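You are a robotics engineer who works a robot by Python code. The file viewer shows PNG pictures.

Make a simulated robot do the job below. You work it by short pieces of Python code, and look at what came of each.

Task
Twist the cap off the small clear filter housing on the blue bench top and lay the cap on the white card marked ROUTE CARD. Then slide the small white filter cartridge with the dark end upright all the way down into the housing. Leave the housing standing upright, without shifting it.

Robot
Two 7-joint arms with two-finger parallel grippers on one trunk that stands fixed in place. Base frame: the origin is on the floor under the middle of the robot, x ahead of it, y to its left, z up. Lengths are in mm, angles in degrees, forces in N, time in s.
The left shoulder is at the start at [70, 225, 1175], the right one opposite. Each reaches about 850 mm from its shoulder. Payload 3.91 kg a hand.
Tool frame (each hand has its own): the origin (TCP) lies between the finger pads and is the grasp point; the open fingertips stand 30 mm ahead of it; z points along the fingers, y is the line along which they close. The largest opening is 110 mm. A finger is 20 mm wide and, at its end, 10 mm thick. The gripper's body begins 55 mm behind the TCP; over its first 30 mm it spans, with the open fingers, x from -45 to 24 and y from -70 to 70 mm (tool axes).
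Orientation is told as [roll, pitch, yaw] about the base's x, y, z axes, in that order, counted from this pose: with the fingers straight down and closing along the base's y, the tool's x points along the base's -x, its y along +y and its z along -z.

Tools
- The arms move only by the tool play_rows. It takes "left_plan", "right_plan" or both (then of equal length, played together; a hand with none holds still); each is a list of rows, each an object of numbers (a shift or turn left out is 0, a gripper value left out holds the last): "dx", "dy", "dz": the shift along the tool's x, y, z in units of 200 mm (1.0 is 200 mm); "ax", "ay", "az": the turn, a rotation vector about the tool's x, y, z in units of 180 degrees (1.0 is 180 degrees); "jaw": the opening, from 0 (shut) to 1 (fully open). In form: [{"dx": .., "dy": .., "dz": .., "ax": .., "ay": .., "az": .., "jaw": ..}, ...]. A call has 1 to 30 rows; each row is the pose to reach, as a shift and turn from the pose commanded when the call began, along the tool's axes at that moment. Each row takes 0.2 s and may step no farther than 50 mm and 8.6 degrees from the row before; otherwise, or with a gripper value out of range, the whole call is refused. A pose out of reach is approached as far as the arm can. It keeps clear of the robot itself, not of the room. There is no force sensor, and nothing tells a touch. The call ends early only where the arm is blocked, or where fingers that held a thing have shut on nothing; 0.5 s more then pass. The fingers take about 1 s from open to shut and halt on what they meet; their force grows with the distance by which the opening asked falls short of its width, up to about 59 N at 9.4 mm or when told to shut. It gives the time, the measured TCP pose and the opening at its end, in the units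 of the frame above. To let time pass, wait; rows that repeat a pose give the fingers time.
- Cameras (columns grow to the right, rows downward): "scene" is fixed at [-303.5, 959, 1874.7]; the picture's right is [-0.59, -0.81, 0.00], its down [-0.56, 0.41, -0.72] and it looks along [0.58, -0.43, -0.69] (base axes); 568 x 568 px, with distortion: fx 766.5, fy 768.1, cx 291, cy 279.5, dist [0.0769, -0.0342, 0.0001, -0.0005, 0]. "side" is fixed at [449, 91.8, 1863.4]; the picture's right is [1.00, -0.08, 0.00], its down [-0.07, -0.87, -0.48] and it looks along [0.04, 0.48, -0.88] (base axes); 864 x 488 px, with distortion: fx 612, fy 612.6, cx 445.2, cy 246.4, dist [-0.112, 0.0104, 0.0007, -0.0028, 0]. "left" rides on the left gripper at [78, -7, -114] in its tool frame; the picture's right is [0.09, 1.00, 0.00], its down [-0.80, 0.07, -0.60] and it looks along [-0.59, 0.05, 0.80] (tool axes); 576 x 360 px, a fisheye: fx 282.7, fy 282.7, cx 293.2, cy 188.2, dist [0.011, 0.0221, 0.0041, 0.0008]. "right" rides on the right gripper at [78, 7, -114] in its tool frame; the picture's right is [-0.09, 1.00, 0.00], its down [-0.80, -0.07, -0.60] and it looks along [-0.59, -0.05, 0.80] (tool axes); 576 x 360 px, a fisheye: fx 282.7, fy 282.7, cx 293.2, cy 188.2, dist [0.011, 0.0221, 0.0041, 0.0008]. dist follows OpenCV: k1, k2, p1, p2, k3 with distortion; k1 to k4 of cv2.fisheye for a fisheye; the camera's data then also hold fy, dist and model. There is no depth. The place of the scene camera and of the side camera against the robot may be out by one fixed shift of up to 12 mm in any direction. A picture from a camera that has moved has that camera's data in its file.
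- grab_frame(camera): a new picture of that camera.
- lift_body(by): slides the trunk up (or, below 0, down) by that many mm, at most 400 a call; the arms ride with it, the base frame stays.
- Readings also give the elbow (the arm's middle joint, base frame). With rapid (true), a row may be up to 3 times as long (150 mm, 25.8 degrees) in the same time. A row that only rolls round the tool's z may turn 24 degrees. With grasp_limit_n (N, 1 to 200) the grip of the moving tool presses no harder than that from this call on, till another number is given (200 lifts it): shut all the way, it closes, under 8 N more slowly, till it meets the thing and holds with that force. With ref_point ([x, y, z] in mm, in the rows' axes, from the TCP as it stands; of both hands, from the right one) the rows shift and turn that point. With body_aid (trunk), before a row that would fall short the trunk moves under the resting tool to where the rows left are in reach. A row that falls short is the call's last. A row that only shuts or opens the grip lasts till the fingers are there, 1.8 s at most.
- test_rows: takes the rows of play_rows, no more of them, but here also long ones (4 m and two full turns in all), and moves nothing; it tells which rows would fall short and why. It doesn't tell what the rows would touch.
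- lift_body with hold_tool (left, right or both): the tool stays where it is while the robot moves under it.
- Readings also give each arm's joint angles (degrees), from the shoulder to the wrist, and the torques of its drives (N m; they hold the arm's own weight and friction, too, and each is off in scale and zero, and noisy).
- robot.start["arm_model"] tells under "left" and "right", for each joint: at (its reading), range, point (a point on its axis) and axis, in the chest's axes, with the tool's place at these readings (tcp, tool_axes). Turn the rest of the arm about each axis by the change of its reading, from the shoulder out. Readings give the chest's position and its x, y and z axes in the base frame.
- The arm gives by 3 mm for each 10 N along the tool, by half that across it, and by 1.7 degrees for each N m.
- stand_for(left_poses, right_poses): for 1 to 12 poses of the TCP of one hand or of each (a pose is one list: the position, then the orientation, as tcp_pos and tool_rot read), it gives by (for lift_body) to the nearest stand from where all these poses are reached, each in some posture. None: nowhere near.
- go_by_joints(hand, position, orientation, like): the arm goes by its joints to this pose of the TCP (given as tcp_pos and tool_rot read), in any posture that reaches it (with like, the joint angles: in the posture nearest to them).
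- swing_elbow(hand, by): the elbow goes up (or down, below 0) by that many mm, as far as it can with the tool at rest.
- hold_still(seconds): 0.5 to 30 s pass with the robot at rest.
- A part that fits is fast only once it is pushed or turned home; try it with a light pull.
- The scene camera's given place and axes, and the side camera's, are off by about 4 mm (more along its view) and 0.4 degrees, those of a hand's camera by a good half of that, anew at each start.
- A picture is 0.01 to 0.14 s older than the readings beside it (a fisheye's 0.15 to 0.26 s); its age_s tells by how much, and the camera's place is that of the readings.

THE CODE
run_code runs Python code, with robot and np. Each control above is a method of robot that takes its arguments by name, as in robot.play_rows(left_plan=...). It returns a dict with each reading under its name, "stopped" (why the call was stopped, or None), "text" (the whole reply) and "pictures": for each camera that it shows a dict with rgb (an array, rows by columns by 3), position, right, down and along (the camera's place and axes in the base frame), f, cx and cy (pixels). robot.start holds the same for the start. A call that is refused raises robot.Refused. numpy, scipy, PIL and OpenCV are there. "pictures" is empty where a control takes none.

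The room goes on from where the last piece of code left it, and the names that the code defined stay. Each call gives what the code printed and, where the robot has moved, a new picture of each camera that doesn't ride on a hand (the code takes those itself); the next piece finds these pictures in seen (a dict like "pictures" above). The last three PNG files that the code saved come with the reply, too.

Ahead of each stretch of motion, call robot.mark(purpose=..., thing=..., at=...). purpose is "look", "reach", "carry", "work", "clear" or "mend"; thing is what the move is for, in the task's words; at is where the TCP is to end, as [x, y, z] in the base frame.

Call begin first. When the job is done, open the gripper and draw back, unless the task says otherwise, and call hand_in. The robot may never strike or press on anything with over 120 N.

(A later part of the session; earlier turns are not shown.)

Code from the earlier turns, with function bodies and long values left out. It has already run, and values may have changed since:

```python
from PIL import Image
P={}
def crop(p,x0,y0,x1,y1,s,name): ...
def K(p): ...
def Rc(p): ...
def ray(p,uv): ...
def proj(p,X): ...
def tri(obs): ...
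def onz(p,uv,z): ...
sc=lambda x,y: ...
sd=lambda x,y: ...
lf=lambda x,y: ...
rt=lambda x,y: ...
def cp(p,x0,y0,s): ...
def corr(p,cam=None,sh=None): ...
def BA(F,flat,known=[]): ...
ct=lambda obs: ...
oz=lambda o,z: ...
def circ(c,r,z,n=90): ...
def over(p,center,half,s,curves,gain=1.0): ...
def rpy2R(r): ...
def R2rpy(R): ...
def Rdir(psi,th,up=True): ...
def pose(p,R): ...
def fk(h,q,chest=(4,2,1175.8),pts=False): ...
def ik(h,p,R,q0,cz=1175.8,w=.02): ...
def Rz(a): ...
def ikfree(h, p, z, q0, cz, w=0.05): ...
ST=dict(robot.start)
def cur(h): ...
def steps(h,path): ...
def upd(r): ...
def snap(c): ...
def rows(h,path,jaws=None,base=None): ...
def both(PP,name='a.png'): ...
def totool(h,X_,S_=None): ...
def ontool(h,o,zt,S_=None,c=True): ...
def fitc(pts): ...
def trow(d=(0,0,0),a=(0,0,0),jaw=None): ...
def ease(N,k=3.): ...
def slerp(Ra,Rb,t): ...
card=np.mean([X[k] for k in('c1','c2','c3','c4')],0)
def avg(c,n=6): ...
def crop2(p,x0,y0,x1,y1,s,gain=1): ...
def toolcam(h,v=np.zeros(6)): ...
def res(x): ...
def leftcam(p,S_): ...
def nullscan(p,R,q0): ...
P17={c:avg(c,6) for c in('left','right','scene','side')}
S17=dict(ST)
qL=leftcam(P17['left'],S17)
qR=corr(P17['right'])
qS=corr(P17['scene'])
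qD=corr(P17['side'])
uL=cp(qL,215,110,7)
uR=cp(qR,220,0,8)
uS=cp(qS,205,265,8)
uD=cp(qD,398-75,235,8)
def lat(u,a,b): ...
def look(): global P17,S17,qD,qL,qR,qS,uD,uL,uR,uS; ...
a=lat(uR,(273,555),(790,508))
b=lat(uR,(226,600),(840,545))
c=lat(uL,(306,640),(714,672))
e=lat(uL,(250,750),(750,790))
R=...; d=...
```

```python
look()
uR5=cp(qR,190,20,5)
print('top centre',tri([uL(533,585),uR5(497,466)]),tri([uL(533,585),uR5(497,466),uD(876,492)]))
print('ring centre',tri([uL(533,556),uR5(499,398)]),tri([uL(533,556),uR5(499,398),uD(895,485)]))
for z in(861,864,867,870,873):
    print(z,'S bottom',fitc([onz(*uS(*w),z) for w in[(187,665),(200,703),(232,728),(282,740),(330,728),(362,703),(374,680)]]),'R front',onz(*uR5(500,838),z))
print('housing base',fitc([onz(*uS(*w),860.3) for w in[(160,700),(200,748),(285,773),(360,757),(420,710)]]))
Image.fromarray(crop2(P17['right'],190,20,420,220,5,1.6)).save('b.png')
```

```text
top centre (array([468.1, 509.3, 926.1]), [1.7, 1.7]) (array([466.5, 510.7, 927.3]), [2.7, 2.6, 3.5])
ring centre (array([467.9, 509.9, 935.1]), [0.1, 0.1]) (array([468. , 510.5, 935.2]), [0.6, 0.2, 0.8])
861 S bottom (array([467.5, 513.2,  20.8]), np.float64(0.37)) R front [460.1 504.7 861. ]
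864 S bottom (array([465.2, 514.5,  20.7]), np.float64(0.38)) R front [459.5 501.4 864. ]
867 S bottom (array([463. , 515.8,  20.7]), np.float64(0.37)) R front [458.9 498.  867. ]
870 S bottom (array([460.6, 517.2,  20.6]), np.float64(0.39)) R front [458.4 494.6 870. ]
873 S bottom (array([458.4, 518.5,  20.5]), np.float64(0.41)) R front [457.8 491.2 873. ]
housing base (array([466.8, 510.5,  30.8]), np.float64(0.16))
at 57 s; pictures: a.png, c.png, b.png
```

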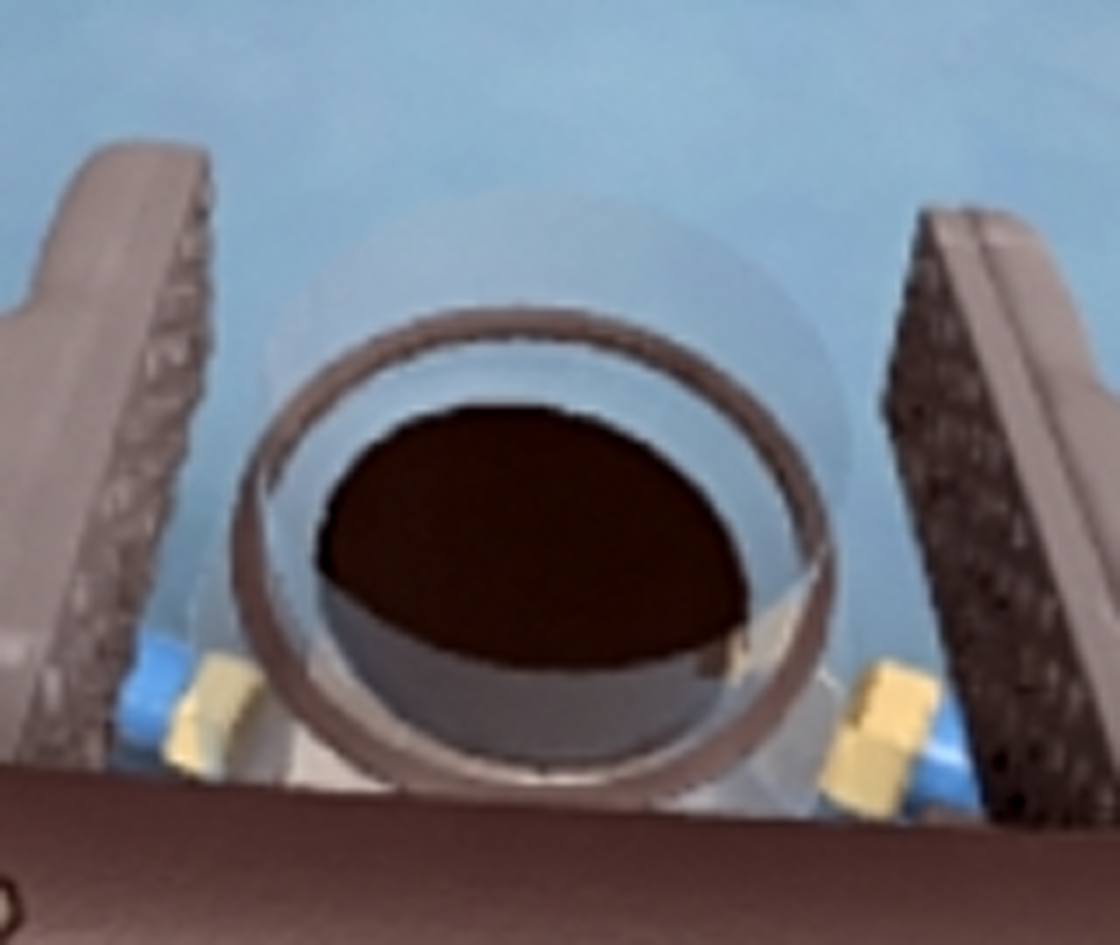

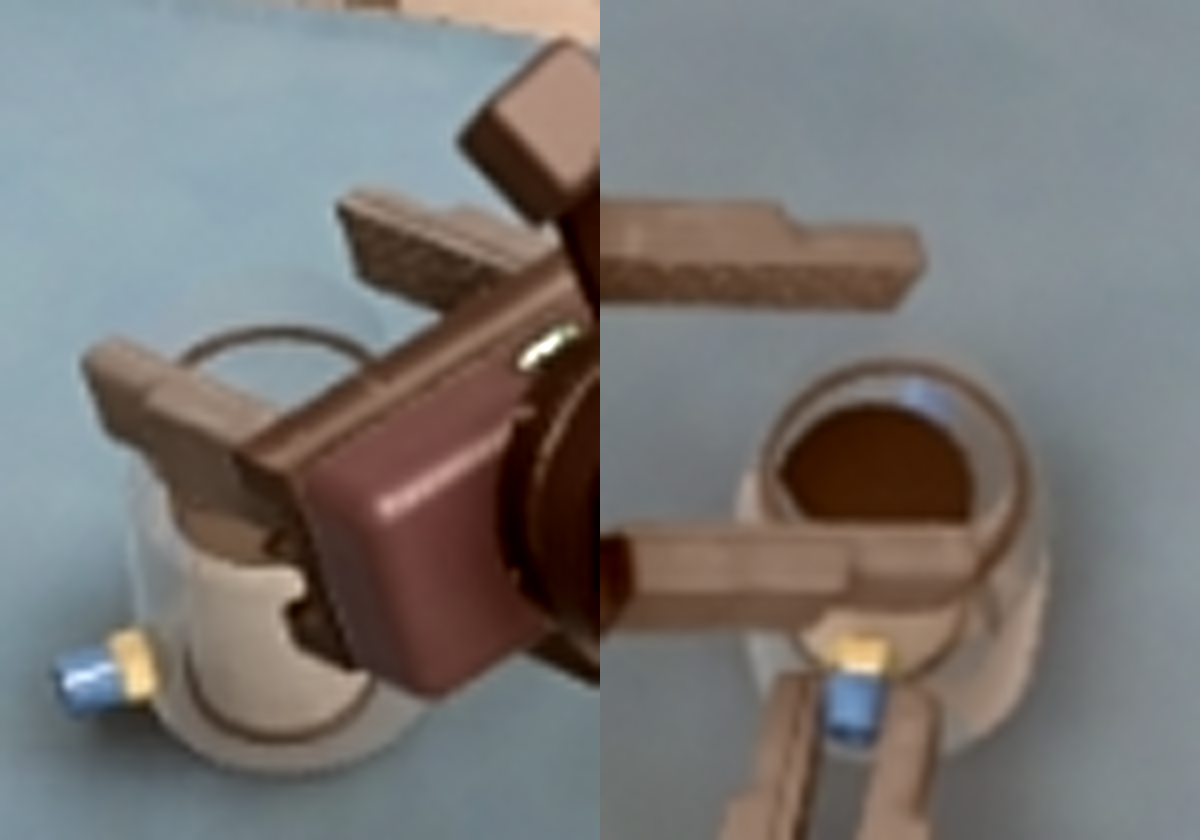

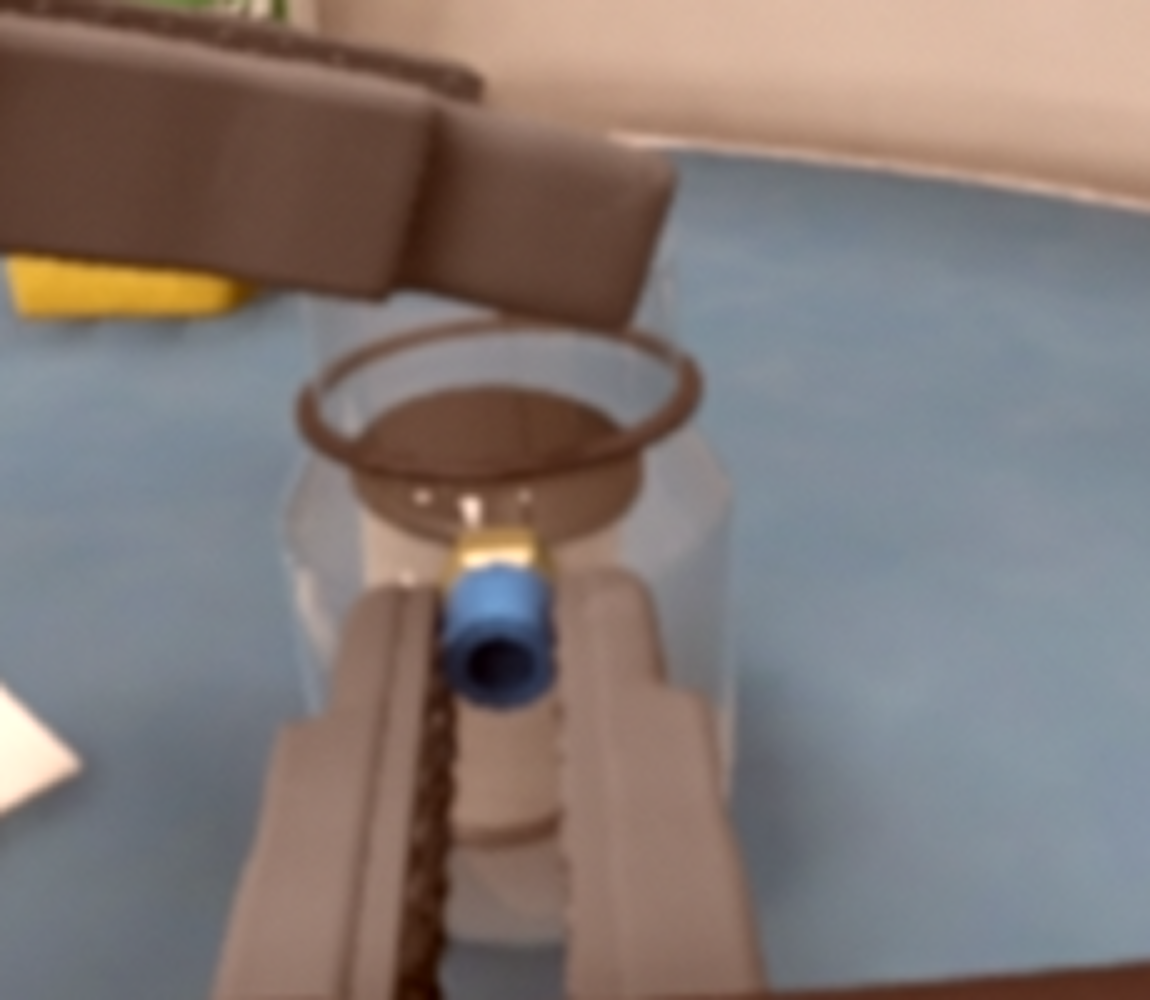

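```python
pl,Rl=cur('left'); pr,Rr=cur('right')
dl=Rl.T@np.array([-25,35,90.]); dr=Rr.T@(-85*Rr[:,2]+[0,0,25])
tl=list(ease(9,3.))+[1,1]; tr=[0,0,0,0]+list(ease(7,3.))
Lp=[trow(dl*t,jaw=min(110,62+8*i)) for i,t in enumerate(ease(11,3.))]
Rp=[trow(dr*t,jaw=min(110,24+10*i)) for i,t in enumerate(tr)]
tx=robot.test_rows(left_plan=Lp,right_plan=Rp)['text']; print(tx)
if tx.startswith('every'):
    robot.mark(purpose='clear',thing='filter housing with the cartridge in it',at=[float(v) for v in pl+[-25,35,90]])
    r=upd(robot.play_rows(left_plan=Lp,right_plan=Rp))
    PF={c:avg(c,4) for c in('left','right','scene','side')}; SF=dict(ST)
    both(PF)
    Image.fromarray(crop2(PF['right'],230,40,360,180,8,1.6)).save('b.png')
    Image.fromarray(np.vstack([np.hstack([crop2(PP['scene'],200,285,280,370,7,1.3),crop2(PP['side'],395,260,475,345,7,1.6)]) for PP in(P,PF)])).save('c.png')
```

```text
every row is in reach
clock: 59.7
left_tcp_pos: [424.2, 543.3, 1067.5]
left_tool_rot: [0.4, 68.1, -174.5]
left_gripper_width: 110.1
left_joint angles: [60.5, 135.5, -49.5, 119.1, -23.6, 14.2, -66.2]
left_joint torques: [0.37, 6.01, 7.19, -3.63, 1.83, -0.39, 0.04]
left_elbow: [-102.2, 445.9, 1125.6]
right_tcp_pos: [428.1, 357.5, 958.3]
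right_tool_rot: [1.7, 84.7, -102.3]
right_gripper_width: 109.1
right_joint angles: [85.9, -3.2, -91.3, 87.8, -3.1, -15.2, -93.1]
right_joint torques: [16.55, -2.11, 9.14, 1.33, 2.23, 0.04, 0.1]
right_elbow: [367.8, -189.3, 992.3]
left joints allow a turn about the tool's z of: [110.0, -250.0]
right joints allow a turn about the tool's z of: [130.0, -120.0]
trunk travel left (down, up): [-508.0, 432.0]
chest position: [1.8, 3.8, 1012.8]
chest axes: [[1.0, 0.0, -0.0027], [0.0, 1.0, -0.0027], [0.0027, 0.0027, 1.0]]
at 60 s; pictures: scene, side, a.png, b.png, c.png
```

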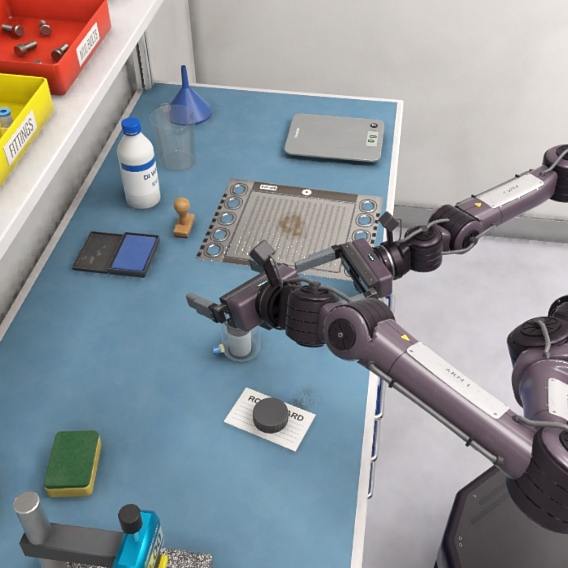

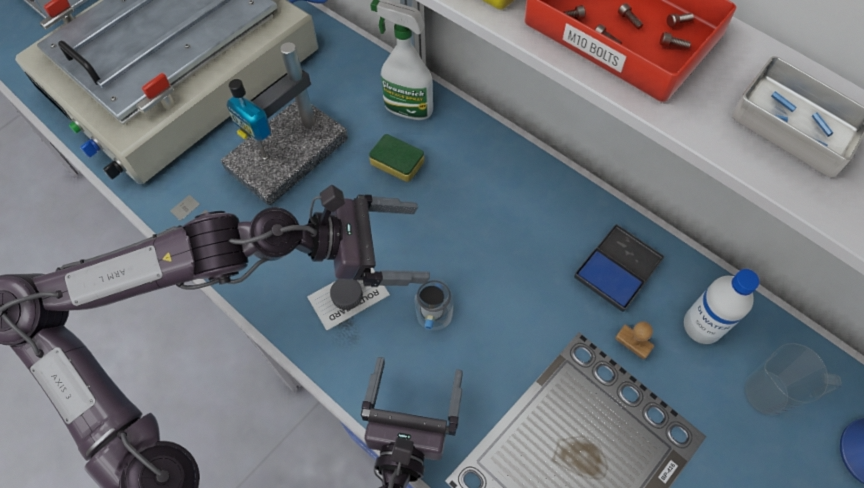

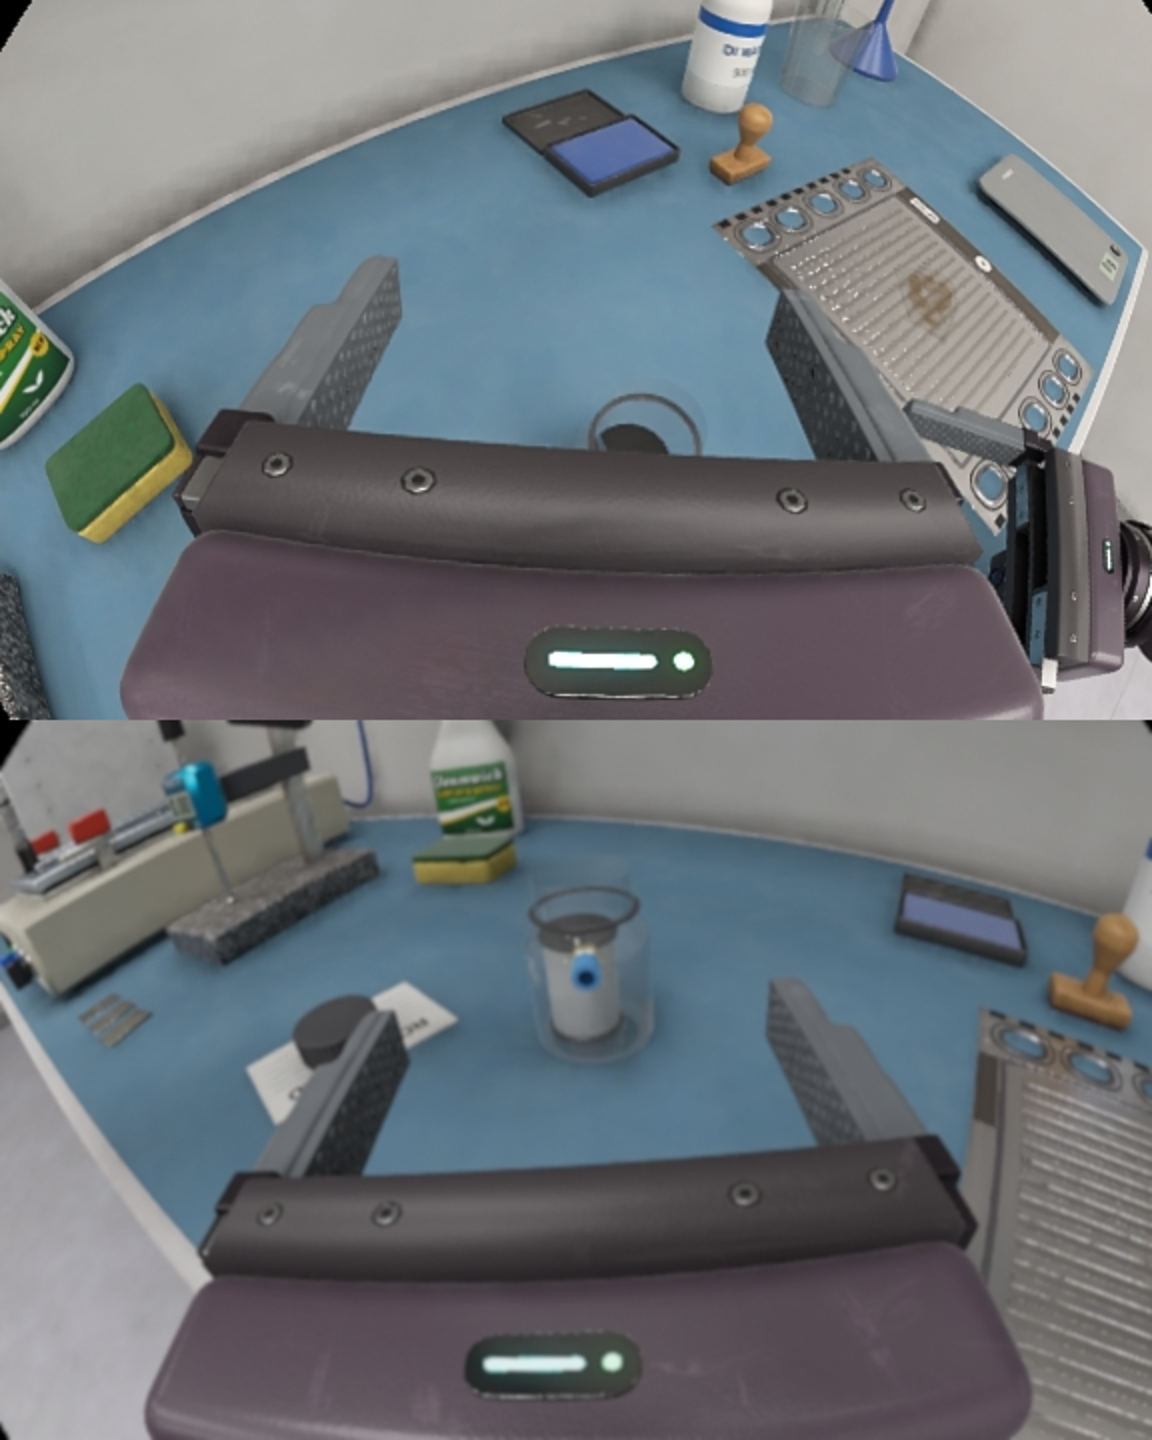

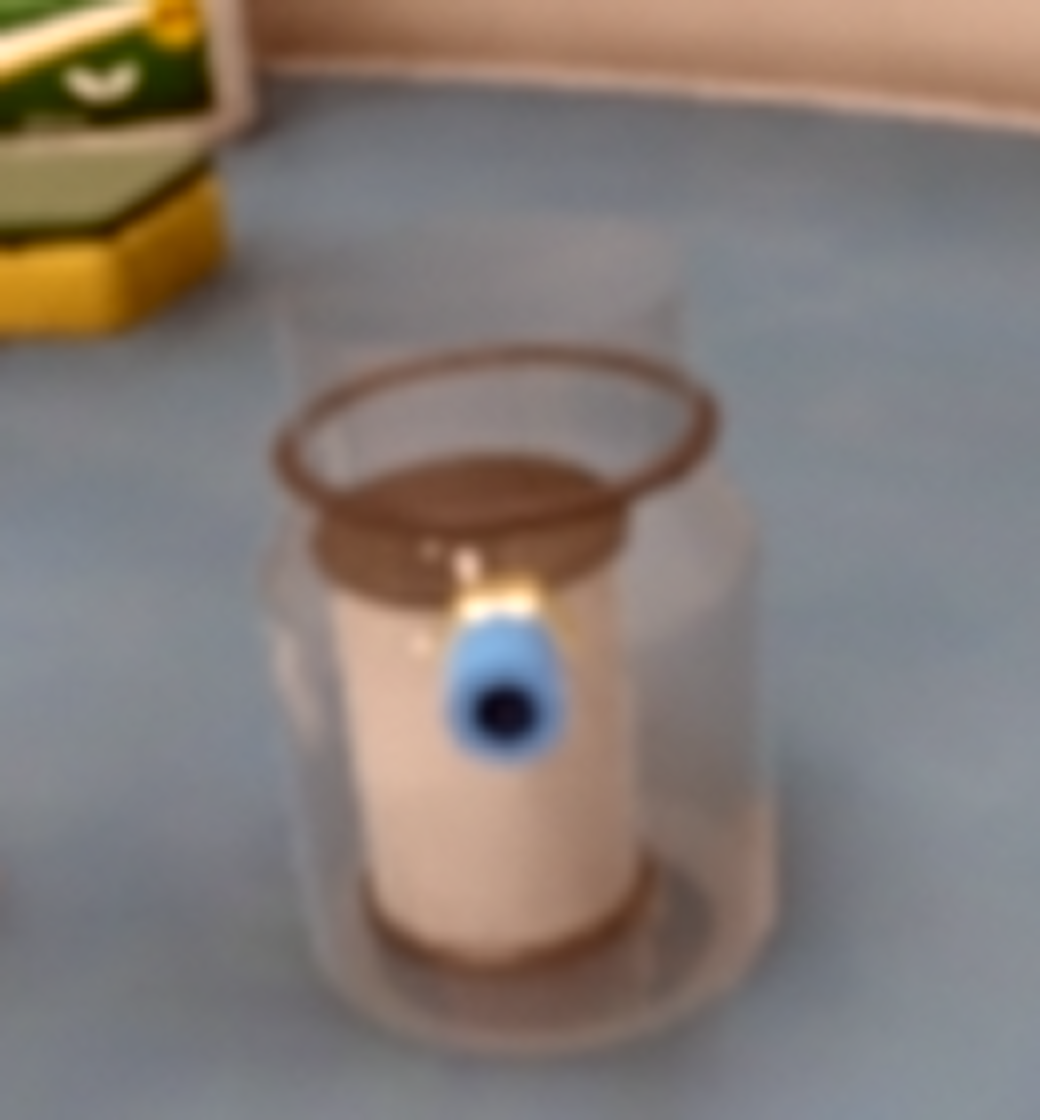

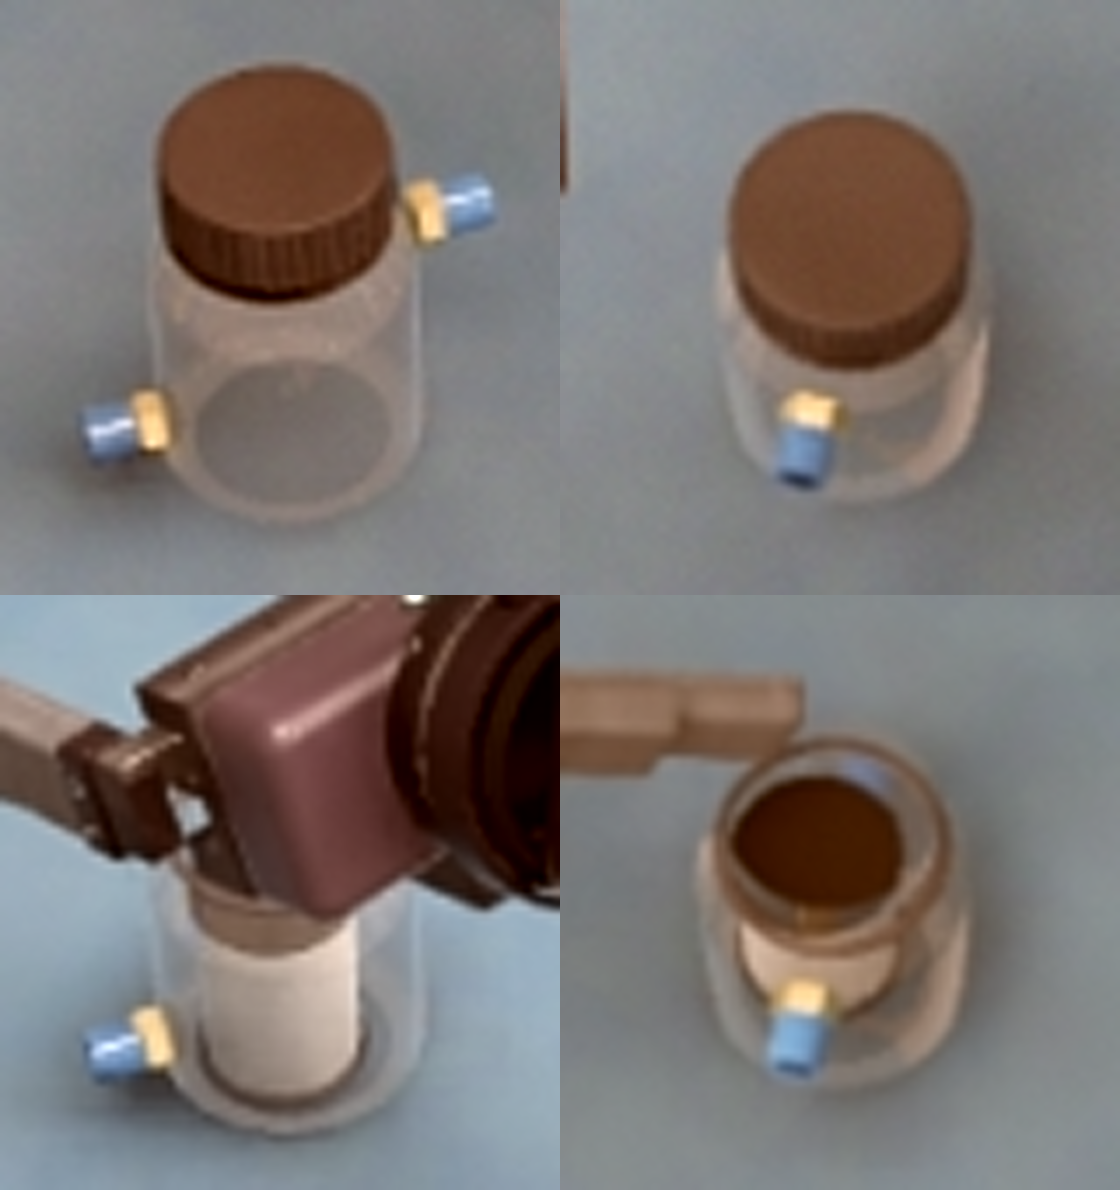

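```python
qS=corr(PF['scene']); qD=corr(PF['side']); qR=corr(PF['right'])
s0=cp(qS,200,285,7); s1=cp(qS,200,200,7); d0=cp(qD,315,260,7); d1=cp(qD,315,175,7); rr=cp(qR,230,40,8)
print('low fitting moved',onz(*s1(153,1037),879)-onz(*s0(152,421),879))
print('high fitting moved',onz(*d1(801,997),930)-onz(*d0(811,410),930))
print('ring',tri([d1(832,845),rr(497,440)]),onz(*d1(832,845),936),'cap at start',onz(*d0(850,222),958.2))
print('cart top',tri([d1(818,856),rr(471,528),s1(270,893)]))
for z in(863,865): print(z,fitc([onz(*s1(*w),z) for w in[(201,1052),(222,1087),(280,1106),(335,1088),(362,1050)]]))
print(lat(rr,(310,545),(632,515)),lat(rr,(360,895),(657,870)))
print('cap on card',onz(qS,(269.5,411),880),card.round(1))
df=np.abs(PF['scene']['rgb'].astype(int)-P['scene']['rgb']).max(2); dg=np.abs(PF['side']['rgb'].astype(int)-P['side']['rgb']).max(2)
Image.fromarray(np.clip(np.hstack([df,np.pad(dg,((0,80),(0,0)))])*4,0,255).astype(np.uint8)).save('a.png')
```

```text
low fitting moved [-6.   3.5  0. ]
high fitting moved [-2.2  2.2  0. ]
ring (array([466.7, 511.4, 934.9]), [0.2, 0.2]) [466.4 510.9 936. ] cap at start [470.8 507.8 958.2]
cart top (array([463.2, 515.9, 920.5]), [0.7, 0.6, 0.5])
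863 (array([464.5, 515.2,  20.2]), np.float64(0.19))
865 (array([463. , 516. ,  20.2]), np.float64(0.15))
(5.31, array([-0.98,  0.2 ]), 'dia', np.float64(40.9)) (5.2, array([-0.98,  0.2 ]), 'dia', np.float64(41.7))
cap on card [313.7 557.9 880. ] [314.  557.6 861.1]
at 60 s; pictures: a.png
```

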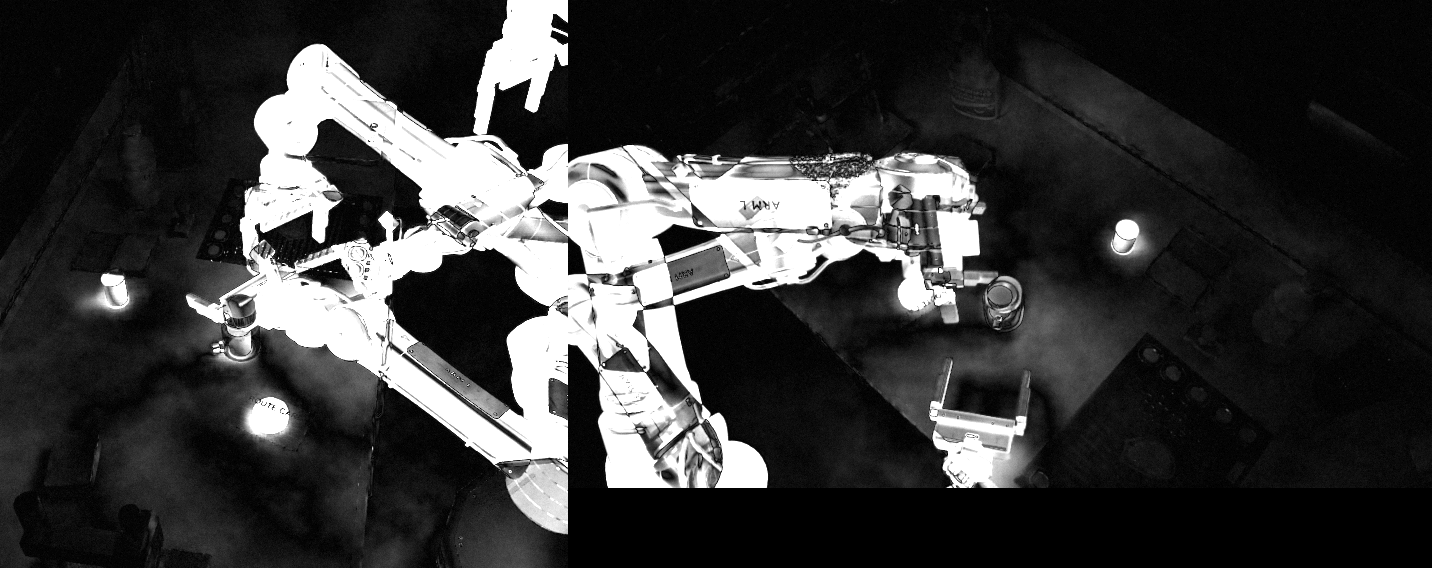

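Request:
hand_in()

```text
Handed in.
```

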